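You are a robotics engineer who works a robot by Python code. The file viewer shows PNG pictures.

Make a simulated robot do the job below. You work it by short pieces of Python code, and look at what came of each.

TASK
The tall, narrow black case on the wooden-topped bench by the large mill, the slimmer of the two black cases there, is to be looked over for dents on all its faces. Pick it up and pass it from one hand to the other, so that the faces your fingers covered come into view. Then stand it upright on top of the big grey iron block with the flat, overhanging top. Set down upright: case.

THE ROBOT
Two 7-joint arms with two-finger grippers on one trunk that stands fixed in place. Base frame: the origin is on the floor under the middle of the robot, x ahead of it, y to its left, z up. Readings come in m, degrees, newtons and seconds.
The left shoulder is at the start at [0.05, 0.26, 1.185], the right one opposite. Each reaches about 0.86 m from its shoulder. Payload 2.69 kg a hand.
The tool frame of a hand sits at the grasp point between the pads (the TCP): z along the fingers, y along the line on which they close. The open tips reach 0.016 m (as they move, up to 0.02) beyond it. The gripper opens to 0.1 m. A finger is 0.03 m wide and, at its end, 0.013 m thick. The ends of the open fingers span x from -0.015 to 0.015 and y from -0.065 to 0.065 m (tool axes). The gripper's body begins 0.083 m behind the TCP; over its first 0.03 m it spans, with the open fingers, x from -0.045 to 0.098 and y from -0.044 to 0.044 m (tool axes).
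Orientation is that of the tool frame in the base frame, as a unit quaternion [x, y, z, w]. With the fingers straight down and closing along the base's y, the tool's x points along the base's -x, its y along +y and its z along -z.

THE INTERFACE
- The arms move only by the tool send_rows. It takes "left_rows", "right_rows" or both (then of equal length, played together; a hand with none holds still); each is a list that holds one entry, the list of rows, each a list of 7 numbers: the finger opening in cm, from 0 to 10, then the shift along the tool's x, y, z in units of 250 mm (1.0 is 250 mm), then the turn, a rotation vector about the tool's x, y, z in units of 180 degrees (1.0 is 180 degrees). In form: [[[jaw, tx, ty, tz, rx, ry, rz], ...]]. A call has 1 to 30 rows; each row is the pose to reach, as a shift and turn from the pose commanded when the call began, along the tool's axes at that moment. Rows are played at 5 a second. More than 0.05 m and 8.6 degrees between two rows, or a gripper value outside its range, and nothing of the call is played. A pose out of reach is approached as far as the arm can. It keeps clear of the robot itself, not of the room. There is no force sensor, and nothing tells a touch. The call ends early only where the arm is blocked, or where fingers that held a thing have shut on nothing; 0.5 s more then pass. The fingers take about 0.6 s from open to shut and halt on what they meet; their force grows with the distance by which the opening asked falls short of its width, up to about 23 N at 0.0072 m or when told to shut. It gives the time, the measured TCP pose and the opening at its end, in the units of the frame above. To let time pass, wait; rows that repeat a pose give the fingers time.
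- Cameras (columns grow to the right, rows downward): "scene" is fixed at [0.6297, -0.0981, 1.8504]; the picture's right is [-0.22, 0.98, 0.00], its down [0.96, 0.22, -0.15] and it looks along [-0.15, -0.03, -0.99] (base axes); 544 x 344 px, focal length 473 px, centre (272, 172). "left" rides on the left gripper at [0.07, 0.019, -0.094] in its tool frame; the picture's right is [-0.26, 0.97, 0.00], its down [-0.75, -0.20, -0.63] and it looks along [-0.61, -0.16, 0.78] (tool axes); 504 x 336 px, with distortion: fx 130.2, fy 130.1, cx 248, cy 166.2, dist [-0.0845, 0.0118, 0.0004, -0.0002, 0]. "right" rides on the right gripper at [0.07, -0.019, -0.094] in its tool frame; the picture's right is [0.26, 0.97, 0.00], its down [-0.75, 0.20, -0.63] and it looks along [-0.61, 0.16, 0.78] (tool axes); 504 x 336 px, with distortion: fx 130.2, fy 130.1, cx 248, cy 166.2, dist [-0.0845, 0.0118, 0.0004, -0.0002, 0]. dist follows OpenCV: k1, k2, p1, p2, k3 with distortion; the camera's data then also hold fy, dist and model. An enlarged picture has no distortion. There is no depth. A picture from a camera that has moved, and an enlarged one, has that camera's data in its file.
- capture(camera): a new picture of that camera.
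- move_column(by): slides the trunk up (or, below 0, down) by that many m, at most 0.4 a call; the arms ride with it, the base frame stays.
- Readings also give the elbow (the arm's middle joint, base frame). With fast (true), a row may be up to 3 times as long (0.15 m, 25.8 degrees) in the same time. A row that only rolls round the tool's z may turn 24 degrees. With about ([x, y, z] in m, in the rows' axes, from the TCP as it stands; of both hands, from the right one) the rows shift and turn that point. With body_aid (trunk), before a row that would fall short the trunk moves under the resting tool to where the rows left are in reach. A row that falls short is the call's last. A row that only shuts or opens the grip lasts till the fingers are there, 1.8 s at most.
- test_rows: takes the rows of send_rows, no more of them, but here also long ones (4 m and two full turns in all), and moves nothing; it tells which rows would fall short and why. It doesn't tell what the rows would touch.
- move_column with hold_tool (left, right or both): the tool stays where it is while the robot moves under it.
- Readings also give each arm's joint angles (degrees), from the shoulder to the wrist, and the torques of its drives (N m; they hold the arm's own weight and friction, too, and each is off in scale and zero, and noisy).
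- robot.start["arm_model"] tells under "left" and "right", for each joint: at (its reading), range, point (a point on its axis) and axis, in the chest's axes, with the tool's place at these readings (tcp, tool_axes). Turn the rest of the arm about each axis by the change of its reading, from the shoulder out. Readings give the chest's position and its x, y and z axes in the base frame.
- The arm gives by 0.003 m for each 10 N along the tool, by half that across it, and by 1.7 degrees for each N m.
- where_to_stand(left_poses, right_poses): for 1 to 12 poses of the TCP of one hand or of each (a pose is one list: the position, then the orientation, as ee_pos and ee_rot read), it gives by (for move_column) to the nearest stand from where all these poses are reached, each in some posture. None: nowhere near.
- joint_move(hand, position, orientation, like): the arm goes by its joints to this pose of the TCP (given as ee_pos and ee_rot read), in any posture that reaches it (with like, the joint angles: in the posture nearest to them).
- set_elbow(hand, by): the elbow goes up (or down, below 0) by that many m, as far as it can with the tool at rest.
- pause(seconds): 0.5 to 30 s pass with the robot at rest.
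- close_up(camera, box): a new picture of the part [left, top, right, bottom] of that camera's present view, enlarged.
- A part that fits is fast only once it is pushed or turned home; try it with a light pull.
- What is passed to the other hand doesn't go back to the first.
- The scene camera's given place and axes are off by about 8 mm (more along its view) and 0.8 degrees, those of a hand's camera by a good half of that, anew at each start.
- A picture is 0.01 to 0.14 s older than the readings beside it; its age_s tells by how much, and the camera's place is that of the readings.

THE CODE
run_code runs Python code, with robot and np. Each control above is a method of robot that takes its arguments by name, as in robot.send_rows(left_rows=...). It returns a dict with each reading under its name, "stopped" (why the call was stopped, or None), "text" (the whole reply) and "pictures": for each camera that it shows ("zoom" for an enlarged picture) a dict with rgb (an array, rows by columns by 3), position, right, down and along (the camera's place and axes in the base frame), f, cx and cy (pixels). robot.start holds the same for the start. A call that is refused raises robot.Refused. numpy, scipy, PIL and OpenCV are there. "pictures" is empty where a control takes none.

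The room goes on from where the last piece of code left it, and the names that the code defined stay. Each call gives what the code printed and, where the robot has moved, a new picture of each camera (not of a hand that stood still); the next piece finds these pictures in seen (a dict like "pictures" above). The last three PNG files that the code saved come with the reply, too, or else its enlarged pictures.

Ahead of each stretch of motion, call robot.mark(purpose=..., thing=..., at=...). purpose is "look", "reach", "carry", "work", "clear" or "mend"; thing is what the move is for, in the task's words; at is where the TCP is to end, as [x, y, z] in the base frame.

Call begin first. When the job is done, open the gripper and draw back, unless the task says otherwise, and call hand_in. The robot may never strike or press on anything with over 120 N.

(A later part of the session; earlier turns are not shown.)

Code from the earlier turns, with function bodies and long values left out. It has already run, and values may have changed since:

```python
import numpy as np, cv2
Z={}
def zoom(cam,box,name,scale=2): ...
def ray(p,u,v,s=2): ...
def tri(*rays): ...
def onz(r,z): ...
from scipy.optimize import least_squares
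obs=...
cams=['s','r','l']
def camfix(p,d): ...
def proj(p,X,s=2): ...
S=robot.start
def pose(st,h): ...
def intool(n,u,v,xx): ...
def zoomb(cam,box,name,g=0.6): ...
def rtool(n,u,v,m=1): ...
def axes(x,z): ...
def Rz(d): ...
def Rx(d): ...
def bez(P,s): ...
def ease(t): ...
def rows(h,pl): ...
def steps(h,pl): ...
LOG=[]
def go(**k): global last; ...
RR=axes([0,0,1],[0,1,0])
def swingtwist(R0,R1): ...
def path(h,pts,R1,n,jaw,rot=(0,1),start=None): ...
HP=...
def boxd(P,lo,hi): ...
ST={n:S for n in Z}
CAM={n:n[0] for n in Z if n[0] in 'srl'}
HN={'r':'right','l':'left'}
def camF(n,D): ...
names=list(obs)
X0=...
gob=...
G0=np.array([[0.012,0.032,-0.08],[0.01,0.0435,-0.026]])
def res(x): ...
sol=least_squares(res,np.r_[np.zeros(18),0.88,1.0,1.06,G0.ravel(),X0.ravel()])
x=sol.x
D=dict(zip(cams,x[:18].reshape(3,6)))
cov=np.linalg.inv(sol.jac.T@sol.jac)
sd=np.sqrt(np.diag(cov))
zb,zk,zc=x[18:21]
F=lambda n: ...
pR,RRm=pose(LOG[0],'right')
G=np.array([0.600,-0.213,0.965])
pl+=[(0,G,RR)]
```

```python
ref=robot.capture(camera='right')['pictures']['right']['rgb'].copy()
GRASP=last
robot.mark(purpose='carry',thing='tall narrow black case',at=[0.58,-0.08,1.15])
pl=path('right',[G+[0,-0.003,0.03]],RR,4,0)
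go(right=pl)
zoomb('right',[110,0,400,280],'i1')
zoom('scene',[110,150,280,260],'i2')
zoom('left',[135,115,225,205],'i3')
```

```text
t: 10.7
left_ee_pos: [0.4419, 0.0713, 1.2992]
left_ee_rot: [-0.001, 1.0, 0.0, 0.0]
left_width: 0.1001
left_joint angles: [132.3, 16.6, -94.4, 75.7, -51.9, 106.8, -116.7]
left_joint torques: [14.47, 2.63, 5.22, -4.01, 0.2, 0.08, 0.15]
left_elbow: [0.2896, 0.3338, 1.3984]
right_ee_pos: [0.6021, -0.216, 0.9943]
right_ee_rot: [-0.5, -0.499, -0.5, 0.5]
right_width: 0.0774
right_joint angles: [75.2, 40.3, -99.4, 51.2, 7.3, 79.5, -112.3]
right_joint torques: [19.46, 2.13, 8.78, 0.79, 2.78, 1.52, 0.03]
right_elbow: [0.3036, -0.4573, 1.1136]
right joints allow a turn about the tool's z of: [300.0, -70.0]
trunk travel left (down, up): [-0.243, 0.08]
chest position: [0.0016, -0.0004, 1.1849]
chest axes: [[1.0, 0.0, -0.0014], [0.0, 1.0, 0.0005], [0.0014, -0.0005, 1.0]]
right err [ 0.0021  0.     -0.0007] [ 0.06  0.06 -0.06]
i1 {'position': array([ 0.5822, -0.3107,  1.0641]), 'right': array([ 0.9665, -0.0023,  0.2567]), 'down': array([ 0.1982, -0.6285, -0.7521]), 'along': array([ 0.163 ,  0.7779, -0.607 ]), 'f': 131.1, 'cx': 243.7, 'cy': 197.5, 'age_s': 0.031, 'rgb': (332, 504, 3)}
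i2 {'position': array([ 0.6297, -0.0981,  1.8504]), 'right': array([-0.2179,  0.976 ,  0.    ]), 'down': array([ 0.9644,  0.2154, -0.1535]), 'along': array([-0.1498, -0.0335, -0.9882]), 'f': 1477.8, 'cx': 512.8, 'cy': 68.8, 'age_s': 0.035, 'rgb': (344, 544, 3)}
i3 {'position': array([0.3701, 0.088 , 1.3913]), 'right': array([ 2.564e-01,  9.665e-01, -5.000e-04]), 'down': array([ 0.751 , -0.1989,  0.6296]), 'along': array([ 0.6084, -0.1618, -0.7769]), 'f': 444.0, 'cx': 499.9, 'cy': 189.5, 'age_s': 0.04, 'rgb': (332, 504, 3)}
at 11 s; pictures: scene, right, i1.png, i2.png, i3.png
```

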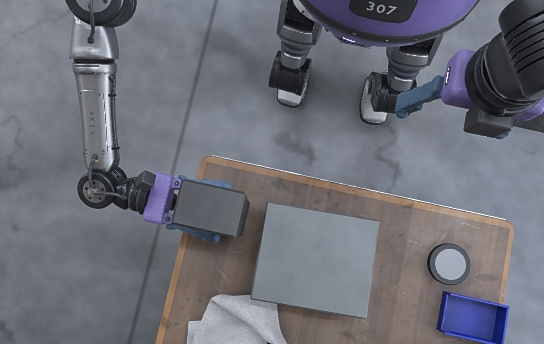

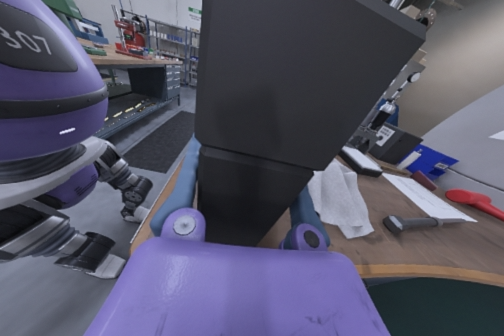

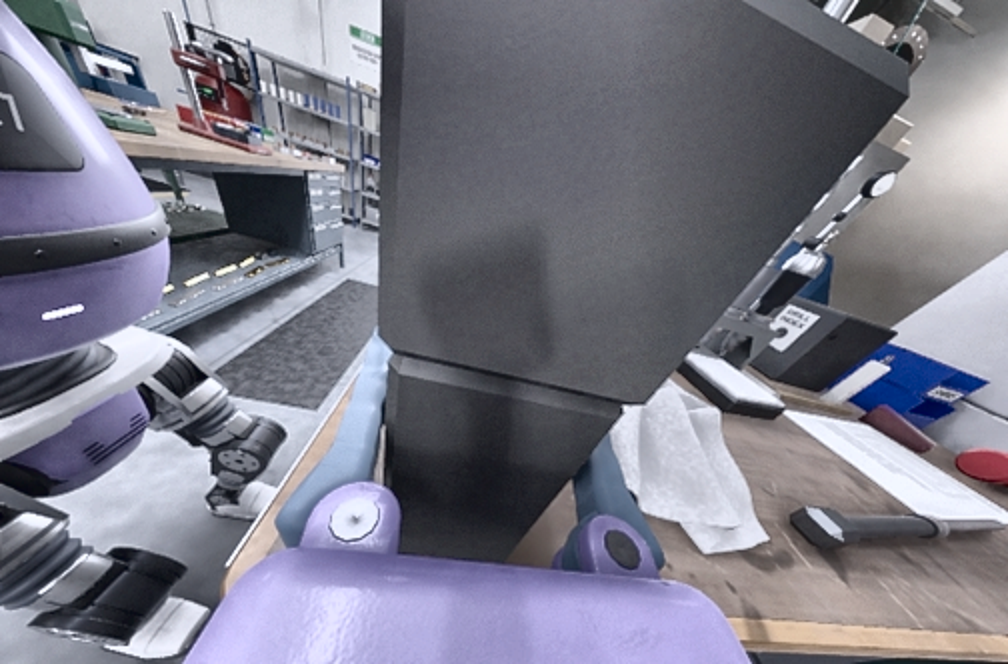

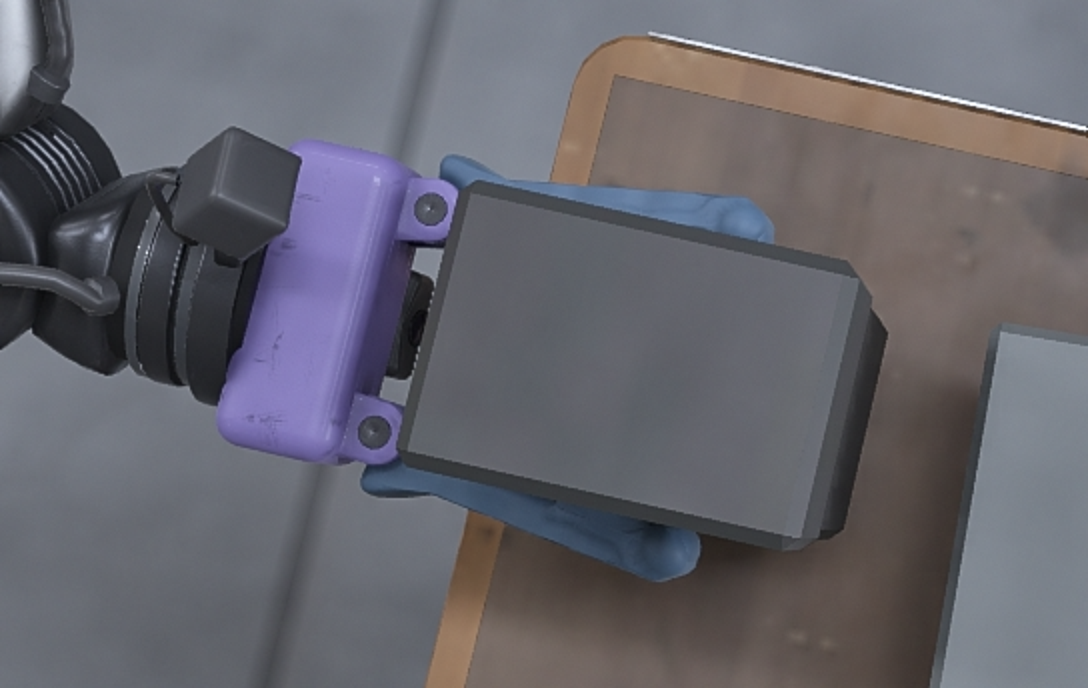

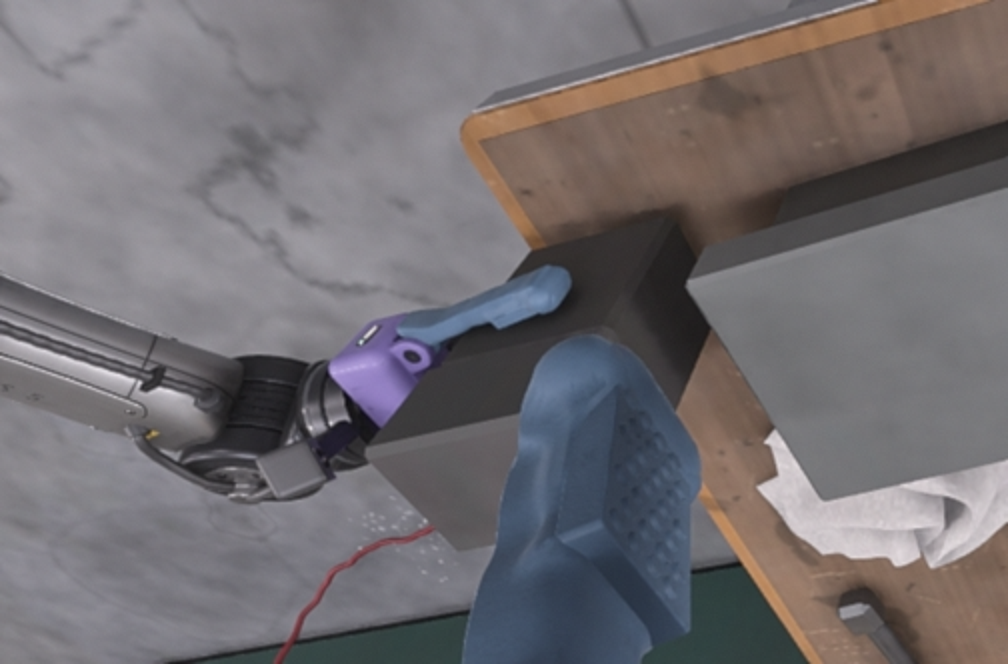

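```python
H=np.array([0.57,-0.035,1.15])
RLg=Rx(-25)@axes([0,-1,0],[0,0,-1])
top=H+[0,0.002,0.0987]
LG=top-[0,0,0.017]+0.023*RLg[:,2]
LP=LG-0.095*RLg[:,2]
print(LG,LP)
n=20
pr=path('right',[[0.598,-0.222,1.11],[0.59,-0.225,1.155],[0.58,-0.15,1.15],H],RR,n,0)
plf=path('left',[[0.49,0.07,1.325],LP-0.04*RLg[:,2],LP],RLg,n,10)
print(steps('right',pr),steps('left',plf))
CP=np.array([[x,y,z] for x in(-.037,0,.037) for y in(-.05,0,.054) for z in np.linspace(-.084,.099,30)])
print('case-block',[float(round(boxd(p+CP,np.array([.556,-.129,.88]),np.array([.735,.078,1.004])),3)) for j,p,R in pr])
print('left-case',[float(round(boxd(p+HP@R.T,q+[-.037,-.05,-.084],q+[.037,.054,.099]),3)) for (j,p,R),(_,q,_) in zip(plf,pr)])
tt=robot.test_rows(right_rows=rows('right',pr),left_rows=rows('left',plf)); print(tt['text'])
if tt['text'].startswith('every row'):
    robot.mark(purpose='carry',thing='tall narrow black case',at=H.tolist())
    go(right=pr,left=plf)
    zoomb('left',[140,80,370,280],'j1')
    zoom('scene',[200,130,460,310],'j2')
    zoomb('right',[110,0,400,280],'j3')
```

```text
[ 0.57       -0.04272022  1.21085492] [ 0.57       -0.00257149  1.29695416]
(np.float64(0.02151092134488281), np.float64(0.0)) (np.float64(0.014208784239728885), np.float64(6.981938814709709))
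case-block [0.033, 0.034, 0.034, 0.035, 0.035, 0.035, 0.033, 0.035, 0.04, 0.045, 0.052, 0.057, 0.06, 0.061, 0.062, 0.062, 0.062, 0.062, 0.062, 0.062]
left-case [0.273, 0.266, 0.256, 0.244, 0.231, 0.217, 0.2, 0.182, 0.164, 0.147, 0.129, 0.111, 0.092, 0.074, 0.059, 0.049, 0.037, 0.031, 0.029, 0.028]
every row is in reach
t: 15.7
left_ee_pos: [0.5693, -0.0045, 1.2971]
left_ee_rot: [-0.69, 0.691, -0.152, -0.155]
left_width: 0.1001
left_joint angles: [124.5, 2.7, -102.7, 39.8, -39.9, 93.3, -47.7]
left_joint torques: [18.42, 3.89, 3.94, -3.31, 0.58, -0.32, 0.2]
left_elbow: [0.3259, 0.2586, 1.3619]
right_ee_pos: [0.5707, -0.034, 1.1495]
right_ee_rot: [0.5, 0.5, 0.5, -0.5]
right_width: 0.0774
right_joint angles: [91.8, 37.0, -98.5, 80.7, 9.3, 46.9, -99.8]
right_joint torques: [19.43, 0.0, 11.4, -0.07, 2.31, 0.56, -0.01]
right_elbow: [0.3267, -0.4416, 1.1871]
left joints allow a turn about the tool's z of: [130.0, -230.0]
right joints allow a turn about the tool's z of: [300.0, -110.0]
trunk travel left (down, up): [-0.243, 0.08]
chest position: [0.001, -0.0, 1.1845]
chest axes: [[1.0, 0.0, -0.0012], [0.0, 1.0, 0.0], [0.0012, 0.0, 1.0]]
right err [ 0.0007  0.001  -0.0005] [0. 0. 0.]
left err [-0.0007 -0.0019  0.0001] [-0.07  0.22 -0.13]
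j1 {'position': array([ 0.5503, -0.0282,  1.4107]), 'right': array([-0.9653,  0.238 , -0.1075]), 'down': array([0.2047, 0.9452, 0.2544]), 'along': array([ 0.1621,  0.2235, -0.9611]), 'f': 190.1, 'cx': 238.9, 'cy': 141.4, 'age_s': 0.023, 'rgb': (332, 504, 3)}
j2 {'position': array([ 0.6297, -0.0981,  1.8504]), 'right': array([-0.2179,  0.976 ,  0.    ]), 'down': array([ 0.9644,  0.2154, -0.1535]), 'along': array([-0.1498, -0.0335, -0.9882]), 'f': 903.1, 'cx': 161.2, 'cy': 80.3, 'age_s': 0.018, 'rgb': (344, 544, 3)}
j3 {'position': array([ 0.5514, -0.1281,  1.2181]), 'right': array([ 0.9665, -0.0027,  0.2567]), 'down': array([ 0.1979, -0.6296, -0.7514]), 'along': array([ 0.1637,  0.777 , -0.6079]), 'f': 131.1, 'cx': 243.7, 'cy': 197.5, 'age_s': 0.047, 'rgb': (332, 504, 3)}
at 16 s; pictures: scene, right, left, j1.png, j2.png, j3.png
```

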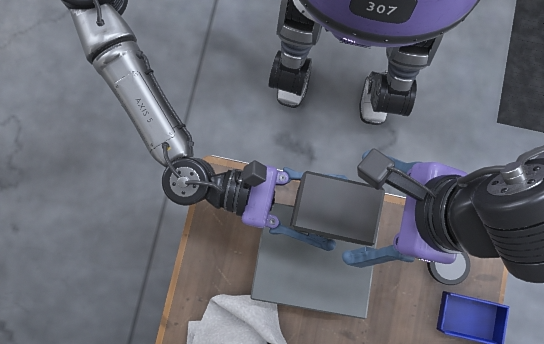

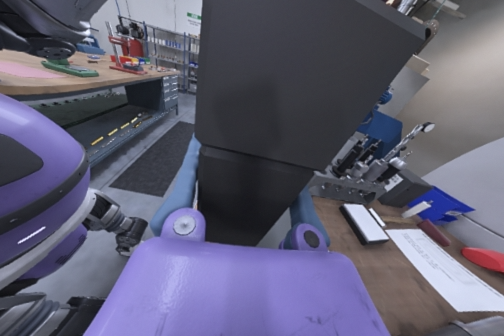

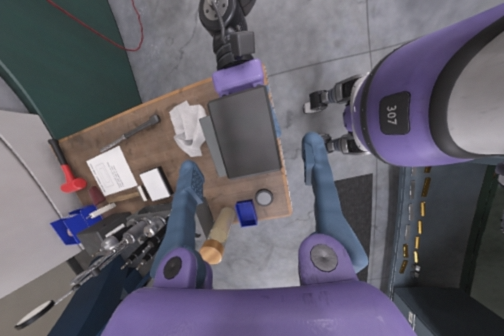

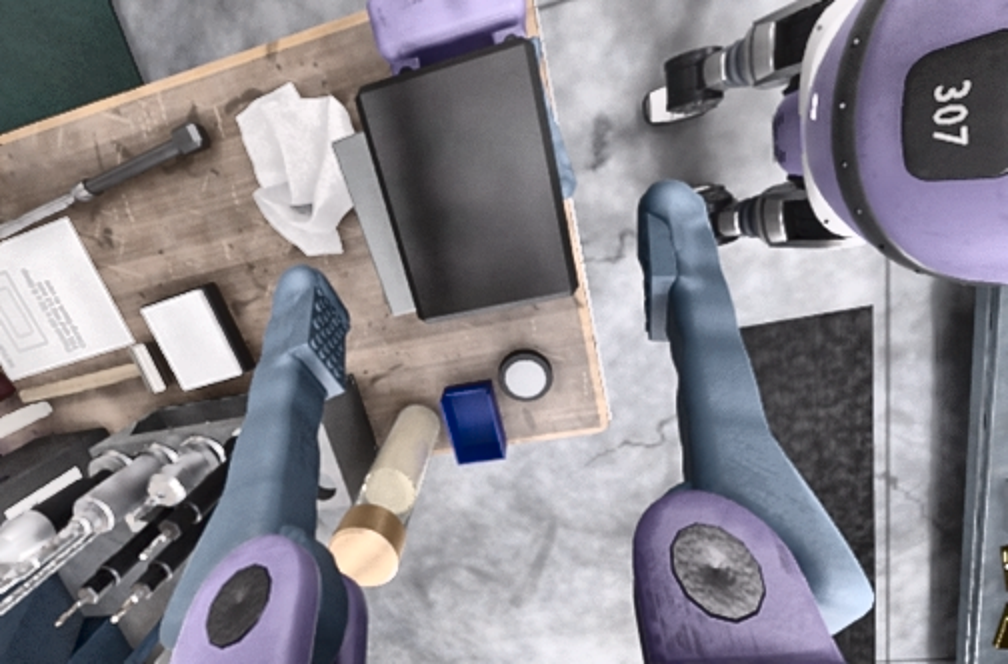

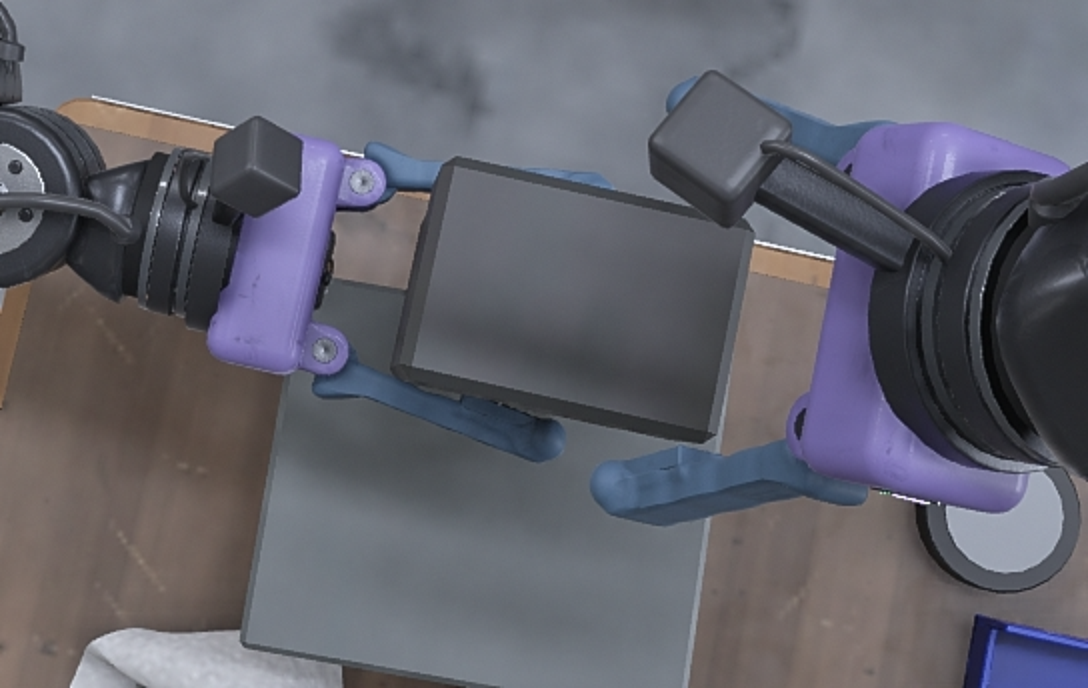

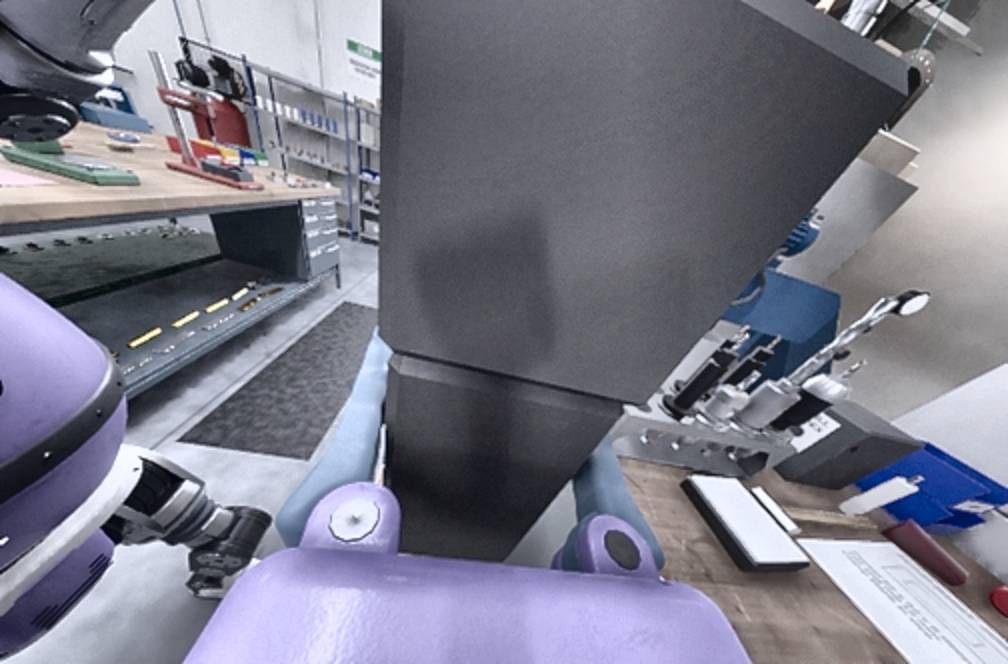

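```python
def reg(n,c,st=None): CAM[n]=c; ST[n]=st or last
reg('j1','l');reg('j2','s')
zt=1.1495+0.0987
A=np.array([onz(ray(F('j2'),*p),zt) for p in [(455,167),(411,368),(705,428)]]);print(A,(A[0]+A[2])/2)
A=np.array([onz(ray(F('j1'),*p),zt) for p in [(367,101),(524,47),(566,289),(432,313)]]);print(A,A.mean(0))
p,R=pose(last,'left')
for g in ([0.0099,-0.0432,-0.0204],[0.0116,-0.0319,-0.0739],[0.0116,0.0319,-0.0739]): print(proj(F('j2'),p+R@g))
p,R=pose(last,'right')
for g in ([0.0116,-0.0319,-0.0739],[0.0116,0.0319,-0.0739]): print(proj(F('j2'),p+R@g))
```

```text
[[ 0.5402 -0.0791  1.2482]
 [ 0.6065 -0.0796  1.2482]
 [ 0.6051  0.0153  1.2482]] [ 0.57265 -0.0319   1.2482 ]
[[ 0.5996 -0.0754  1.2482]
 [ 0.5366 -0.0773  1.2482]
 [ 0.5386  0.0159  1.2482]
 [ 0.5976  0.0146  1.2482]] [ 0.5681  -0.03055  1.2482 ]
[679.90138828 439.8987599 ]
[807.88208616 416.73885098]
[852.89417642 170.83812374]
[364.71504635 179.50015435]
[328.10830723 347.64533826]
at 16 s; pictures: none, as the robot has not moved
```

```python
LG=LG+[0.0002,0.001,-0.0005]
robot.mark(purpose='reach',thing='tall narrow black case',at=LG.tolist())
pl=path('left',[LG],RLg,8,10)+[(0,LG,RLg)]
go(left=pl)
zoomb('left',[110,20,400,300],'k1')
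zoom('scene',[200,130,460,310],'k2')
zoomb('right',[110,0,400,280],'k3')
```

```text
t: 18.7
left_ee_pos: [0.5723, -0.0429, 1.2108]
left_ee_rot: [0.691, -0.69, 0.153, 0.151]
left_width: 0.0832
left_joint angles: [119.3, 3.7, -105.3, 52.4, -42.3, 79.6, -43.3]
left_joint torques: [18.55, 2.03, 5.69, -2.86, 1.08, 0.01, 0.21]
left_elbow: [0.3396, 0.2601, 1.3446]
right_ee_pos: [0.5702, -0.034, 1.1495]
right_ee_rot: [0.499, 0.5, 0.501, -0.5]
right_width: 0.0767
right_joint angles: [91.5, 37.0, -98.4, 80.7, 9.2, 46.9, -100.2]
right_joint torques: [19.0, 0.87, 11.49, -0.39, 2.36, 0.07, 0.19]
right_elbow: [0.3263, -0.4415, 1.1892]
left joints allow a turn about the tool's z of: [130.0, -230.0]
trunk travel left (down, up): [-0.243, 0.08]
chest position: [0.001, -0.0005, 1.1863]
chest axes: [[1.0, 0.0, -0.0013], [0.0, 1.0, 0.0001], [0.0013, -0.0001, 1.0]]
left err [ 0.0021 -0.0012  0.0004] [ 0.17 -0.14  0.11]
k1 {'position': array([ 0.5512, -0.069 ,  1.3257]), 'right': array([-0.9663,  0.2324, -0.1105]), 'down': array([0.1982, 0.946 , 0.2566]), 'along': array([ 0.1641,  0.226 , -0.9602]), 'f': 130.7, 'cx': 243.3, 'cy': 173.6, 'age_s': 0.023, 'rgb': (332, 504, 3)}
k2 {'position': array([ 0.6297, -0.0981,  1.8504]), 'right': array([-0.2179,  0.976 ,  0.    ]), 'down': array([ 0.9644,  0.2154, -0.1535]), 'along': array([-0.1498, -0.0335, -0.9882]), 'f': 903.1, 'cx': 161.2, 'cy': 80.3, 'age_s': 0.018, 'rgb': (344, 544, 3)}
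k3 {'position': array([ 0.551 , -0.1273,  1.2195]), 'right': array([0.9654, 0.    , 0.2608]), 'down': array([ 0.2028, -0.6285, -0.7509]), 'along': array([ 0.1639,  0.7778, -0.6068]), 'f': 131.1, 'cx': 243.7, 'cy': 197.5, 'age_s': 0.047, 'rgb': (332, 504, 3)}
at 19 s; pictures: scene, right, left, k1.png, k2.png, k3.png
```

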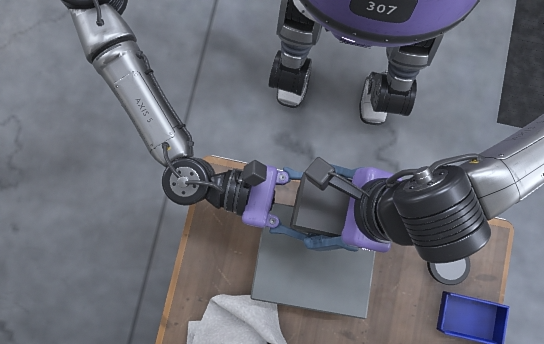

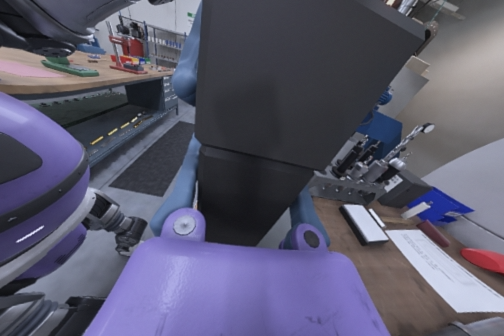

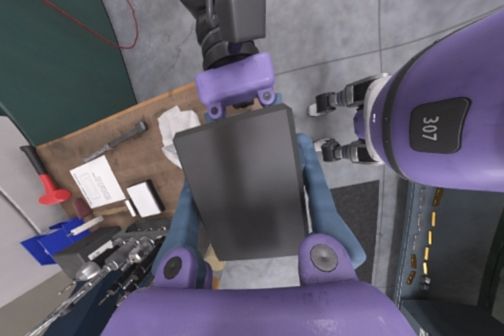

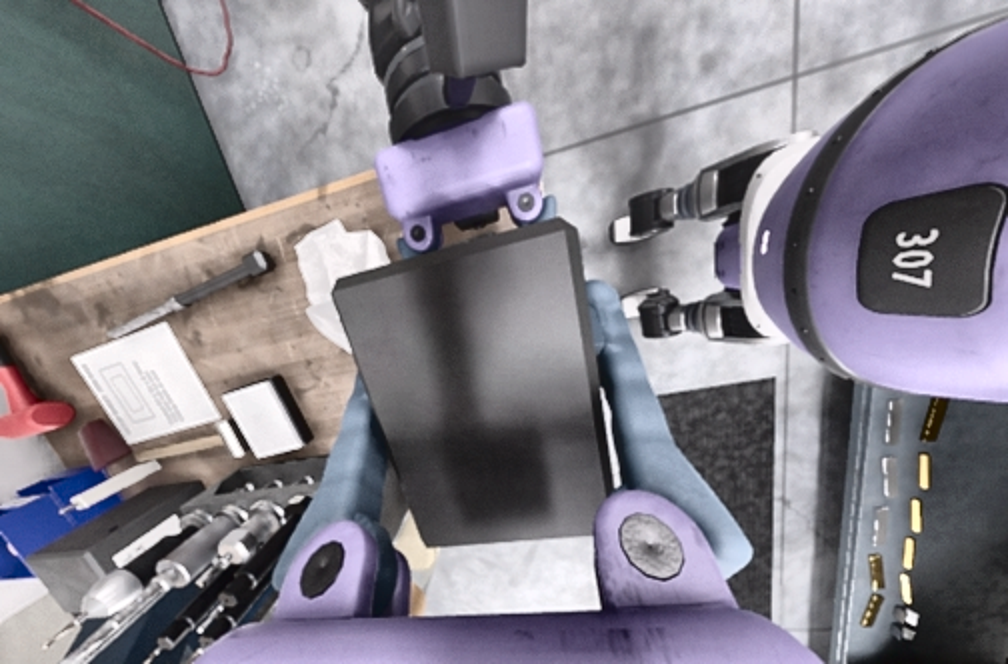

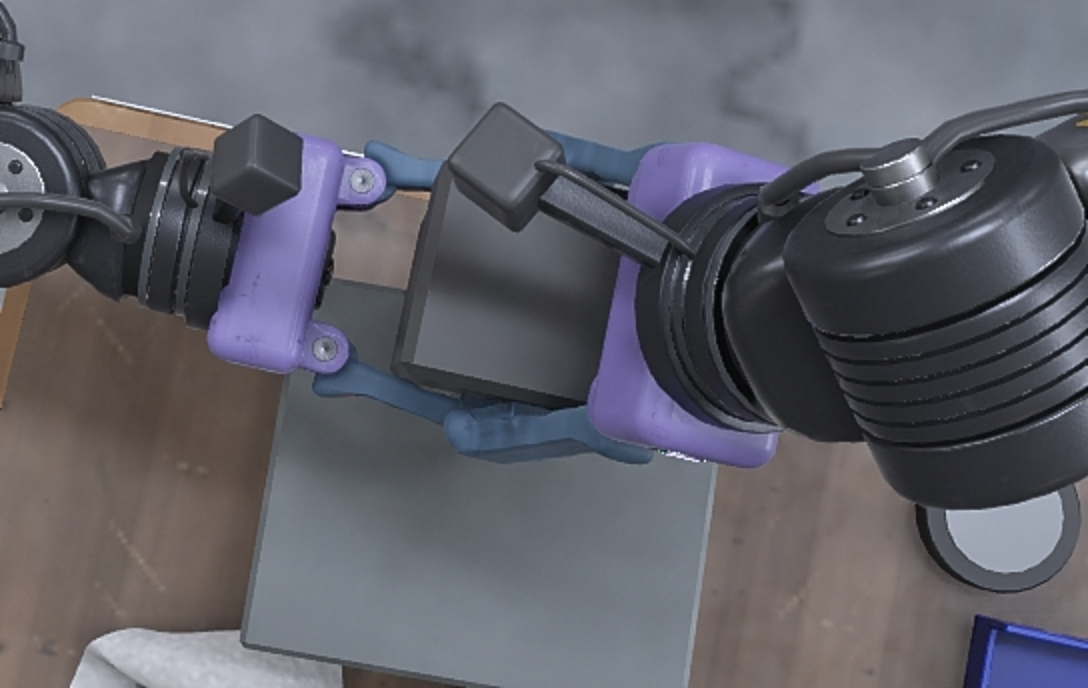

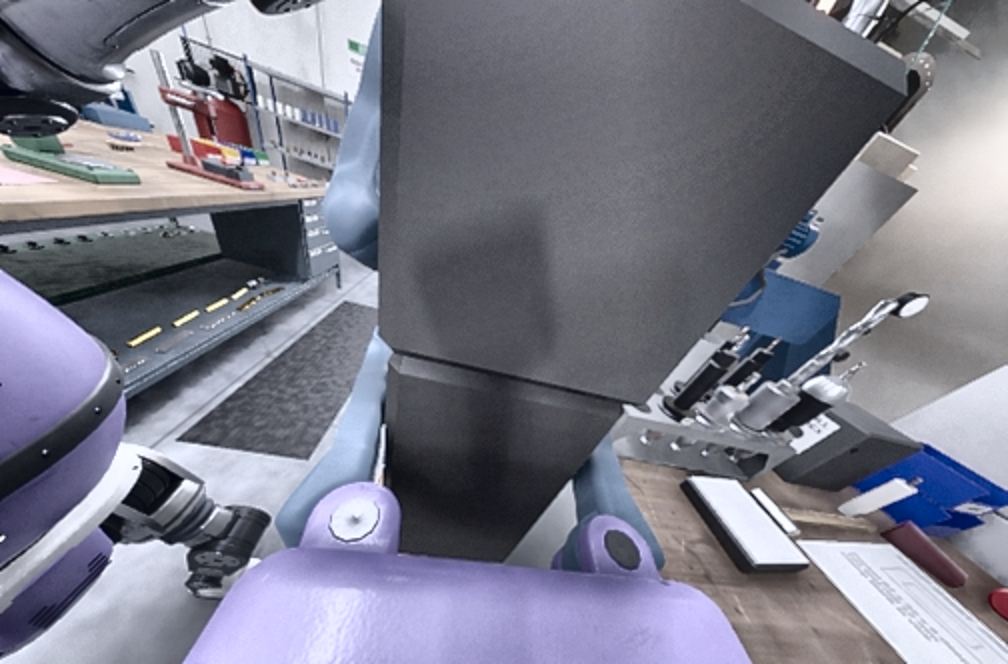

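```python
HAND=last
RP=np.array([0.50,-0.25,1.13])
robot.mark(purpose='clear',thing='tall narrow black case',at=RP.tolist())
pl=[(10,H,RR)]+path('right',[[0.57,-0.13,1.15],[0.57,-0.17,1.15],[0.56,-0.22,1.145],RP],RR,13,10)
print([p.round(3).tolist() for j,p,R in pl])
tt=robot.test_rows(right_rows=rows('right',pl)); print(tt['text'])
if tt['text'].startswith('every row'):
    go(right=pl)
    zoomb('left',[110,20,400,300],'m1'); reg('m1','l')
    zoom('scene',[200,130,460,310],'m2'); reg('m2','s')
    zoomb('right',[190,35,330,185],'m3'); reg('m3','r')
```

```text
[[0.57, -0.035, 1.15], [0.57, -0.041, 1.15], [0.57, -0.058, 1.15], [0.57, -0.081, 1.15], [0.569, -0.107, 1.15], [0.568, -0.133, 1.149], [0.565, -0.157, 1.148], [0.56, -0.18, 1.147], [0.552, -0.201, 1.144], [0.541, -0.218, 1.141], [0.527, -0.232, 1.137], [0.514, -0.242, 1.134], [0.504, -0.248, 1.131], [0.5, -0.25, 1.13]]
every row is in reach
t: 22.4
left_ee_pos: [0.5708, -0.0429, 1.2063]
left_ee_rot: [0.691, -0.689, 0.155, 0.154]
left_width: 0.0832
left_joint angles: [118.9, 4.0, -105.3, 53.1, -42.3, 78.9, -43.1]
left_joint torques: [25.89, 4.9, 9.14, -6.79, 1.25, -1.14, 0.15]
left_elbow: [0.3438, 0.263, 1.3396]
right_ee_pos: [0.5008, -0.2486, 1.1291]
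right_ee_rot: [0.499, 0.5, 0.501, -0.5]
right_width: 0.1001
right_joint angles: [90.8, 66.3, -100.6, 88.3, 4.6, 68.4, -100.8]
right_joint torques: [9.96, 0.2, 5.95, 0.33, 0.72, 0.19, 0.03]
right_elbow: [0.2011, -0.5555, 1.1872]
right joints allow a turn about the tool's z of: [290.0, -80.0]
trunk travel left (down, up): [-0.243, 0.08]
chest position: [0.0011, -0.0005, 1.1863]
chest axes: [[1.0, 0.0, -0.0013], [0.0, 1.0, 0.0001], [0.0013, -0.0001, 1.0]]
right err [ 0.0008  0.0014 -0.0009] [ 0.11 -0.11 -0.  ]
m1 {'position': array([ 0.5518, -0.0693,  1.3207]), 'right': array([-0.967 ,  0.2311, -0.1073]), 'down': array([0.1986, 0.9476, 0.2502]), 'along': array([ 0.1595,  0.2207, -0.9622]), 'f': 130.7, 'cx': 243.3, 'cy': 173.6, 'age_s': 0.023, 'rgb': (332, 504, 3)}
m2 {'position': array([ 0.6297, -0.0981,  1.8504]), 'right': array([-0.2179,  0.976 ,  0.    ]), 'down': array([ 0.9644,  0.2154, -0.1535]), 'along': array([-0.1498, -0.0335, -0.9882]), 'f': 903.1, 'cx': 161.2, 'cy': 80.3, 'age_s': 0.018, 'rgb': (344, 544, 3)}
m3 {'position': array([ 0.4828, -0.3447,  1.1977]), 'right': array([ 9.654e-01, -6.000e-04,  2.609e-01]), 'down': array([ 0.2024, -0.6292, -0.7504]), 'along': array([ 0.1646,  0.7773, -0.6072]), 'f': 257.0, 'cx': 224.0, 'cy': 293.1, 'age_s': 0.047, 'rgb': (332, 504, 3)}
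at 22 s; pictures: scene, right, left, m1.png, m2.png, m3.png
```

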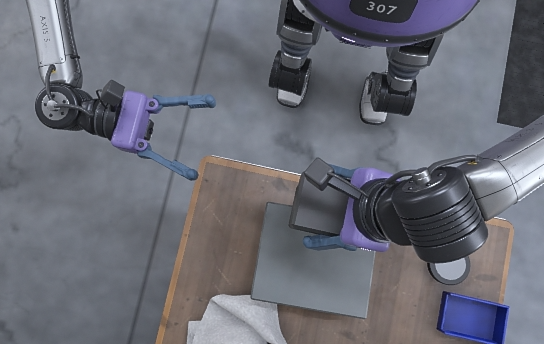

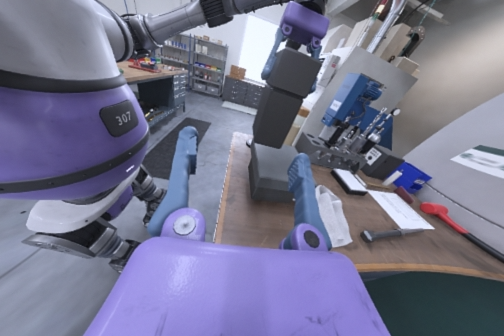

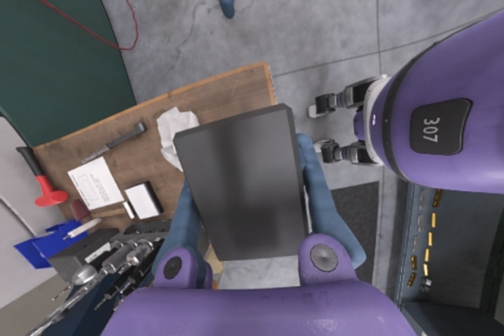

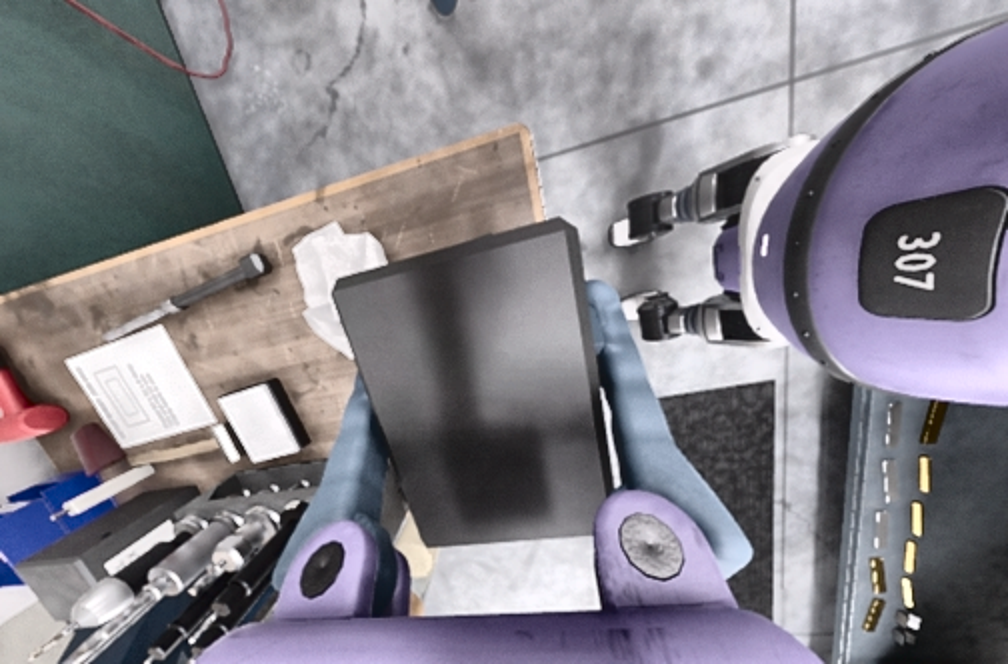

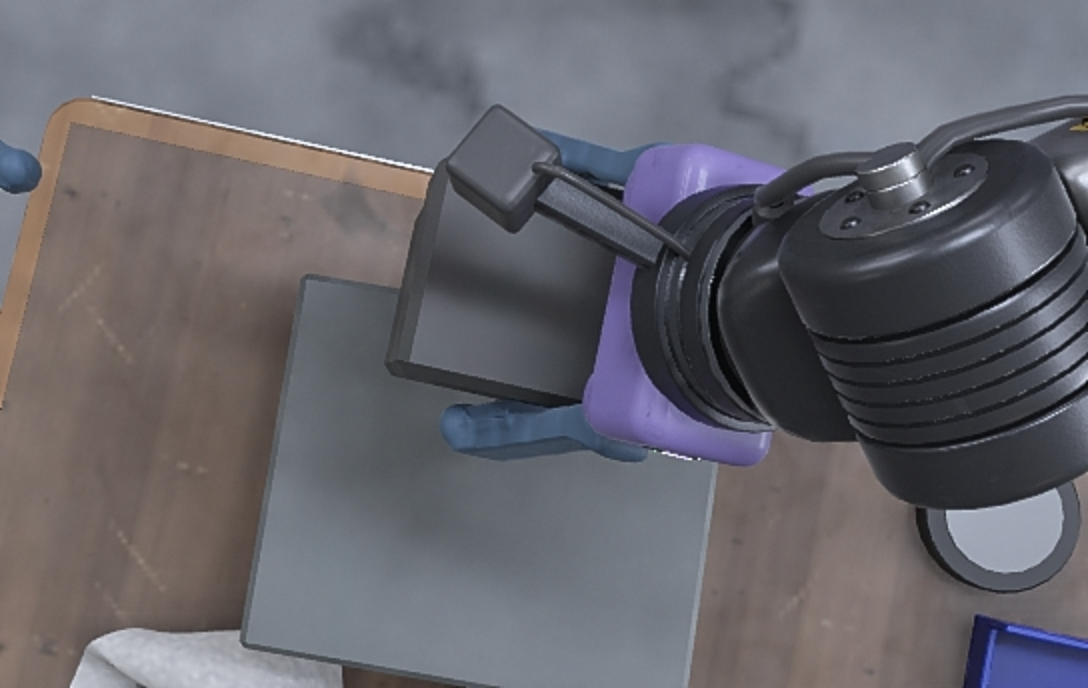

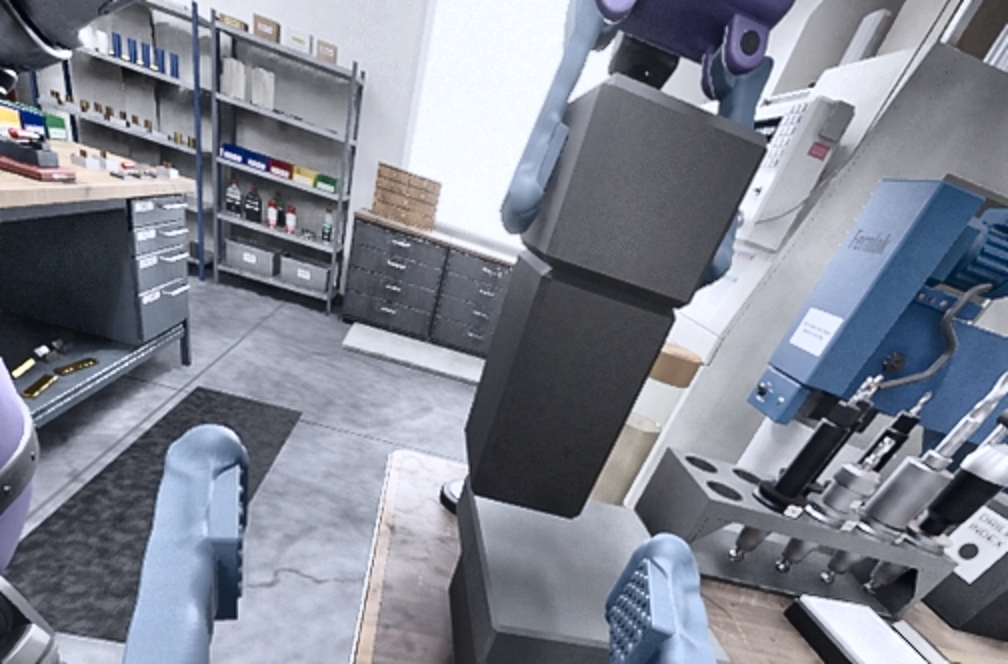

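```python
RLp=Rz(20)@RLg
PL=np.array([0.642,-0.0345,1.1478])
robot.mark(purpose='carry',thing='tall narrow black case',at=PL.tolist())
pl=path('left',[[0.635,-0.035,1.212],[0.642,-0.0345,1.20],[0.642,-0.0345,1.175],[0.642,-0.0345,1.16],PL],RLp,16,0)
print([p.round(4).tolist() for j,p,R in pl])
pl=path('left',[[0.635,-0.035,1.212],[0.642,-0.0345,1.20],[0.642,-0.0345,1.175],[0.642,-0.0345,1.16],PL],RLp,16,0,rot=(0,0.7))
tt=robot.test_rows(left_rows=rows('left',pl+[(10,PL-0.13*RLp[:,2],RLp)])); print(tt['text'])
if tt['text'].startswith('every row'):
    go(left=pl)
    zoomb('left',[110,20,400,300],'n1'); reg('n1','l')
    zoom('scene',[200,150,460,330],'n2'); reg('n2','s')
    zoomb('right',[230,65,370,215],'n3'); reg('n3','r')
```

```text
[[0.5738, -0.0414, 1.2104], [0.5831, -0.0404, 1.2105], [0.5956, -0.0391, 1.21], [0.6085, -0.0378, 1.2084], [0.62, -0.0366, 1.2053], [0.6289, -0.0358, 1.2005], [0.635, -0.0352, 1.194], [0.6387, -0.0348, 1.1865], [0.6406, -0.0346, 1.1785], [0.6415, -0.0345, 1.1708], [0.6419, -0.0345, 1.164], [0.642, -0.0345, 1.1582], [0.642, -0.0345, 1.1537], [0.642, -0.0345, 1.1505], [0.642, -0.0345, 1.1485], [0.642, -0.0345, 1.1478]]
every row is in reach
t: 25.8
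left_ee_pos: [0.6415, -0.0369, 1.1533]
left_ee_rot: [0.801, -0.559, 0.177, 0.121]
left_width: 0.0832
left_joint angles: [112.8, -0.9, -110.5, 42.3, -47.3, 72.1, -31.4]
left_joint torques: [18.6, 3.59, 4.39, -3.78, 0.65, 0.42, 0.2]
left_elbow: [0.3518, 0.2364, 1.3071]
right_ee_pos: [0.5015, -0.2498, 1.1299]
right_ee_rot: [0.498, 0.501, 0.502, -0.5]
right_width: 0.1001
right_joint angles: [90.8, 66.3, -100.5, 88.4, 4.6, 68.3, -100.8]
right_joint torques: [9.73, -0.29, 6.01, 0.25, 0.76, 0.13, 0.0]
right_elbow: [0.2011, -0.5555, 1.1872]
left joints allow a turn about the tool's z of: [140.0, -210.0]
trunk travel left (down, up): [-0.243, 0.08]
chest position: [-0.0001, -0.0003, 1.1846]
chest axes: [[1.0, 0.0, -0.0002], [0.0, 1.0, 0.0004], [0.0002, -0.0004, 1.0]]
left err [-0.0005 -0.0024  0.0055] [ 0.31 -0.13  0.23]
n1 {'position': array([ 0.6317, -0.0681,  1.2662]), 'right': array([-0.9872, -0.1135, -0.1123]), 'down': array([-0.1392,  0.9562,  0.2575]), 'along': array([ 0.0781,  0.2698, -0.9598]), 'f': 130.7, 'cx': 243.3, 'cy': 173.6, 'age_s': 0.023, 'rgb': (332, 504, 3)}
n2 {'position': array([ 0.6297, -0.0981,  1.8504]), 'right': array([-0.2179,  0.976 ,  0.    ]), 'down': array([ 0.9644,  0.2154, -0.1535]), 'along': array([-0.1498, -0.0335, -0.9882]), 'f': 903.1, 'cx': 161.2, 'cy': 42.0, 'age_s': 0.018, 'rgb': (344, 544, 3)}
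n3 {'position': array([ 0.4814, -0.3462,  1.1991]), 'right': array([ 9.656e-01, -2.000e-04,  2.600e-01]), 'down': array([ 0.2022, -0.6283, -0.7512]), 'along': array([ 0.1635,  0.778 , -0.6067]), 'f': 256.3, 'cx': 134.1, 'cy': 226.5, 'age_s': 0.047, 'rgb': (332, 504, 3)}
at 26 s; pictures: scene, right, left, n1.png, n2.png, n3.png
```

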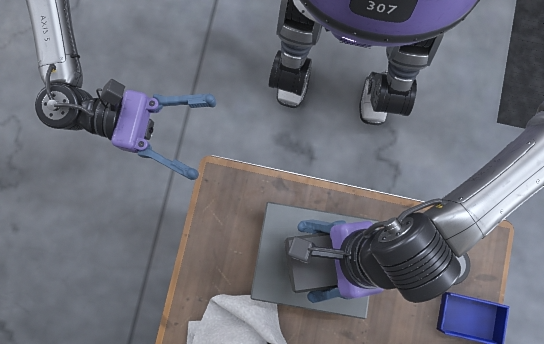

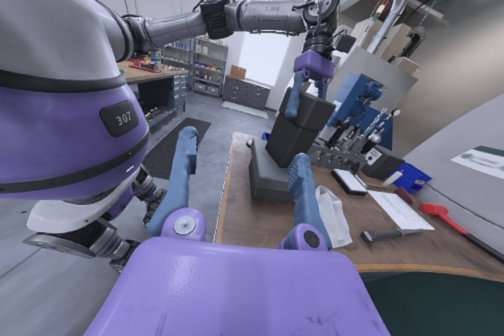

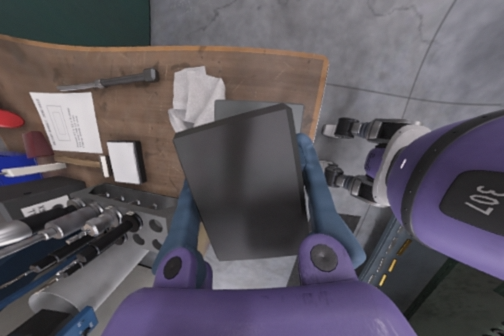

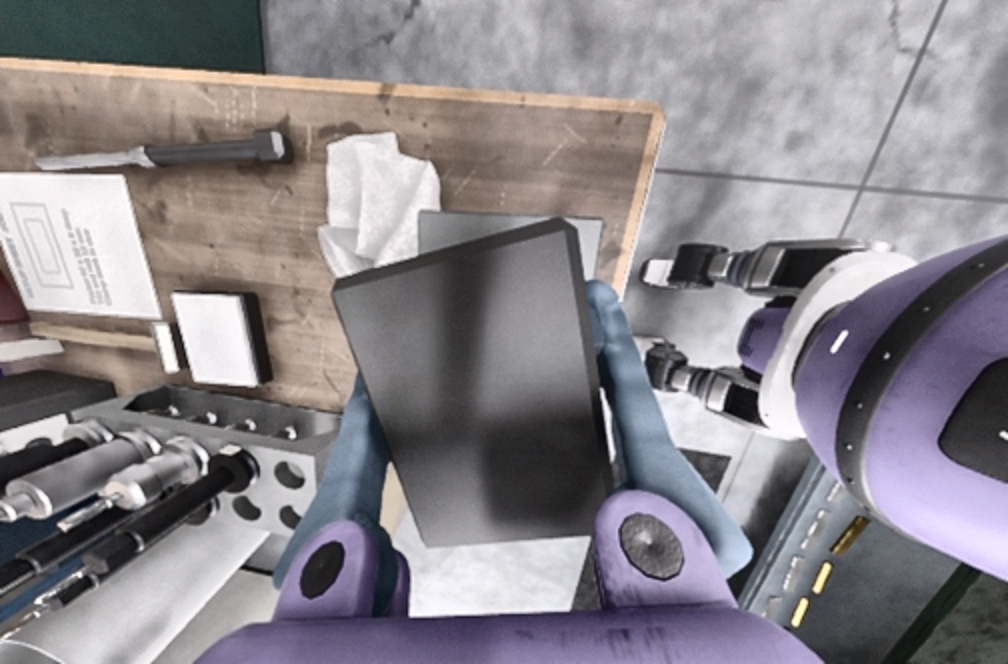

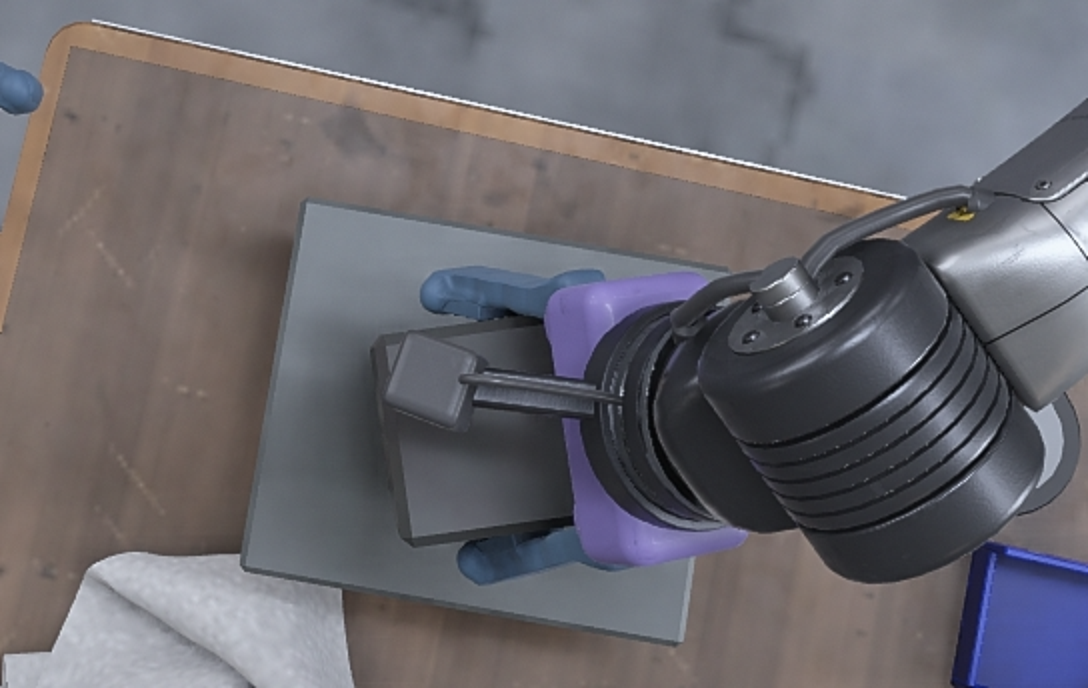

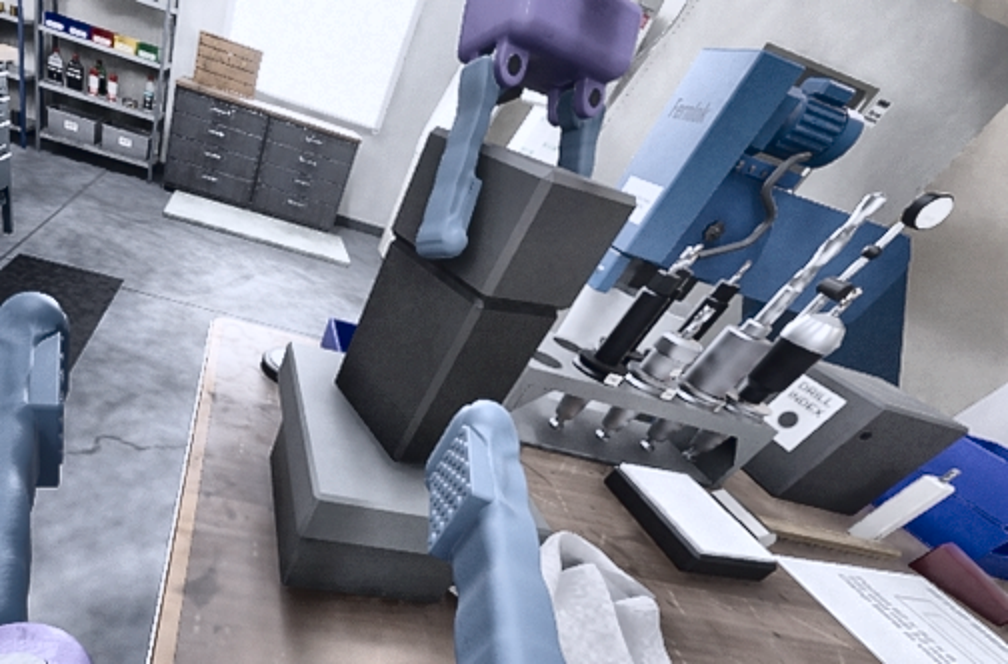

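```python
P1=PL+[0,0,0.004]
LE=P1-0.13*RLp[:,2]+[-0.04,0.04,0.0]
robot.mark(purpose='clear',thing='tall narrow black case',at=LE.tolist())
pl=[(10,PL,RLp)]+path('left',[P1-0.05*RLp[:,2],P1-0.09*RLp[:,2],P1-0.12*RLp[:,2],LE],RLp,11,10)
print([p.round(4).tolist() for j,p,R in pl])
tt=robot.test_rows(left_rows=rows('left',pl)); print(tt['text'])
if tt['text'].startswith('every row'):
    go(left=pl)
    zoomb('left',[170,80,330,220],'o1'); reg('o1','l')
    zoom('scene',[230,185,420,330],'o2'); reg('o2','s')
    zoomb('right',[235,75,355,205],'o3'); reg('o3','r')
```

```text
[[0.642, -0.0345, 1.1478], [0.6413, -0.0327, 1.1524], [0.6395, -0.0278, 1.1644], [0.637, -0.0208, 1.1813], [0.6338, -0.0125, 1.2003], [0.6298, -0.0034, 1.2192], [0.6244, 0.0067, 1.2361], [0.6168, 0.018, 1.2498], [0.607, 0.0306, 1.2596], [0.5961, 0.0432, 1.2657], [0.587, 0.0531, 1.2687], [0.5832, 0.0571, 1.2696]]
every row is in reach
t: 29.6
left_ee_pos: [0.5817, 0.0566, 1.2701]
left_ee_rot: [0.801, -0.558, 0.18, 0.124]
left_width: 0.0995
left_joint angles: [127.8, 16.0, -109.0, 59.9, -43.5, 79.7, -28.0]
left_joint torques: [17.02, 1.21, 5.37, -4.59, 0.38, -0.33, 0.1]
left_elbow: [0.3117, 0.3361, 1.3775]
right_ee_pos: [0.5013, -0.2493, 1.1303]
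right_ee_rot: [0.499, 0.501, 0.501, -0.5]
right_width: 0.1001
right_joint angles: [90.9, 66.3, -100.5, 88.4, 4.6, 68.3, -100.6]
right_joint torques: [10.16, 0.4, 6.05, 0.52, 0.79, 0.14, 0.0]
right_elbow: [0.2022, -0.5537, 1.1846]
left joints allow a turn about the tool's z of: [150.0, -220.0]
trunk travel left (down, up): [-0.243, 0.08]
chest position: [0.0002, -0.0013, 1.1851]
chest axes: [[1.0, 0.0, -0.0001], [0.0, 1.0, 0.0], [0.0001, 0.0, 1.0]]
left err [-0.0015 -0.0005  0.0005] [-0.18 -0.2   0.3 ]
o1 {'position': array([0.5727, 0.0269, 1.3854]), 'right': array([-0.9871, -0.1159, -0.1113]), 'down': array([-0.1406,  0.9583,  0.249 ]), 'along': array([ 0.0778,  0.2614, -0.9621]), 'f': 288.9, 'cx': 246.6, 'cy': 206.1, 'age_s': 0.023, 'rgb': (332, 504, 3)}
o2 {'position': array([ 0.6297, -0.0981,  1.8504]), 'right': array([-0.2179,  0.976 ,  0.    ]), 'down': array([ 0.9644,  0.2154, -0.1535]), 'along': array([-0.1498, -0.0335, -0.9882]), 'f': 1121.1, 'cx': 146.3, 'cy': -30.8, 'age_s': 0.018, 'rgb': (344, 544, 3)}
o3 {'position': array([ 0.4812, -0.3457,  1.1996]), 'right': array([9.656e-01, 1.000e-04, 2.601e-01]), 'down': array([ 0.2023, -0.6287, -0.7509]), 'along': array([ 0.1634,  0.7777, -0.607 ]), 'f': 302.6, 'cx': 129.9, 'cy': 235.2, 'age_s': 0.046, 'rgb': (332, 504, 3)}
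at 30 s; pictures: scene, right, left, o1.png, o2.png, o3.png
```

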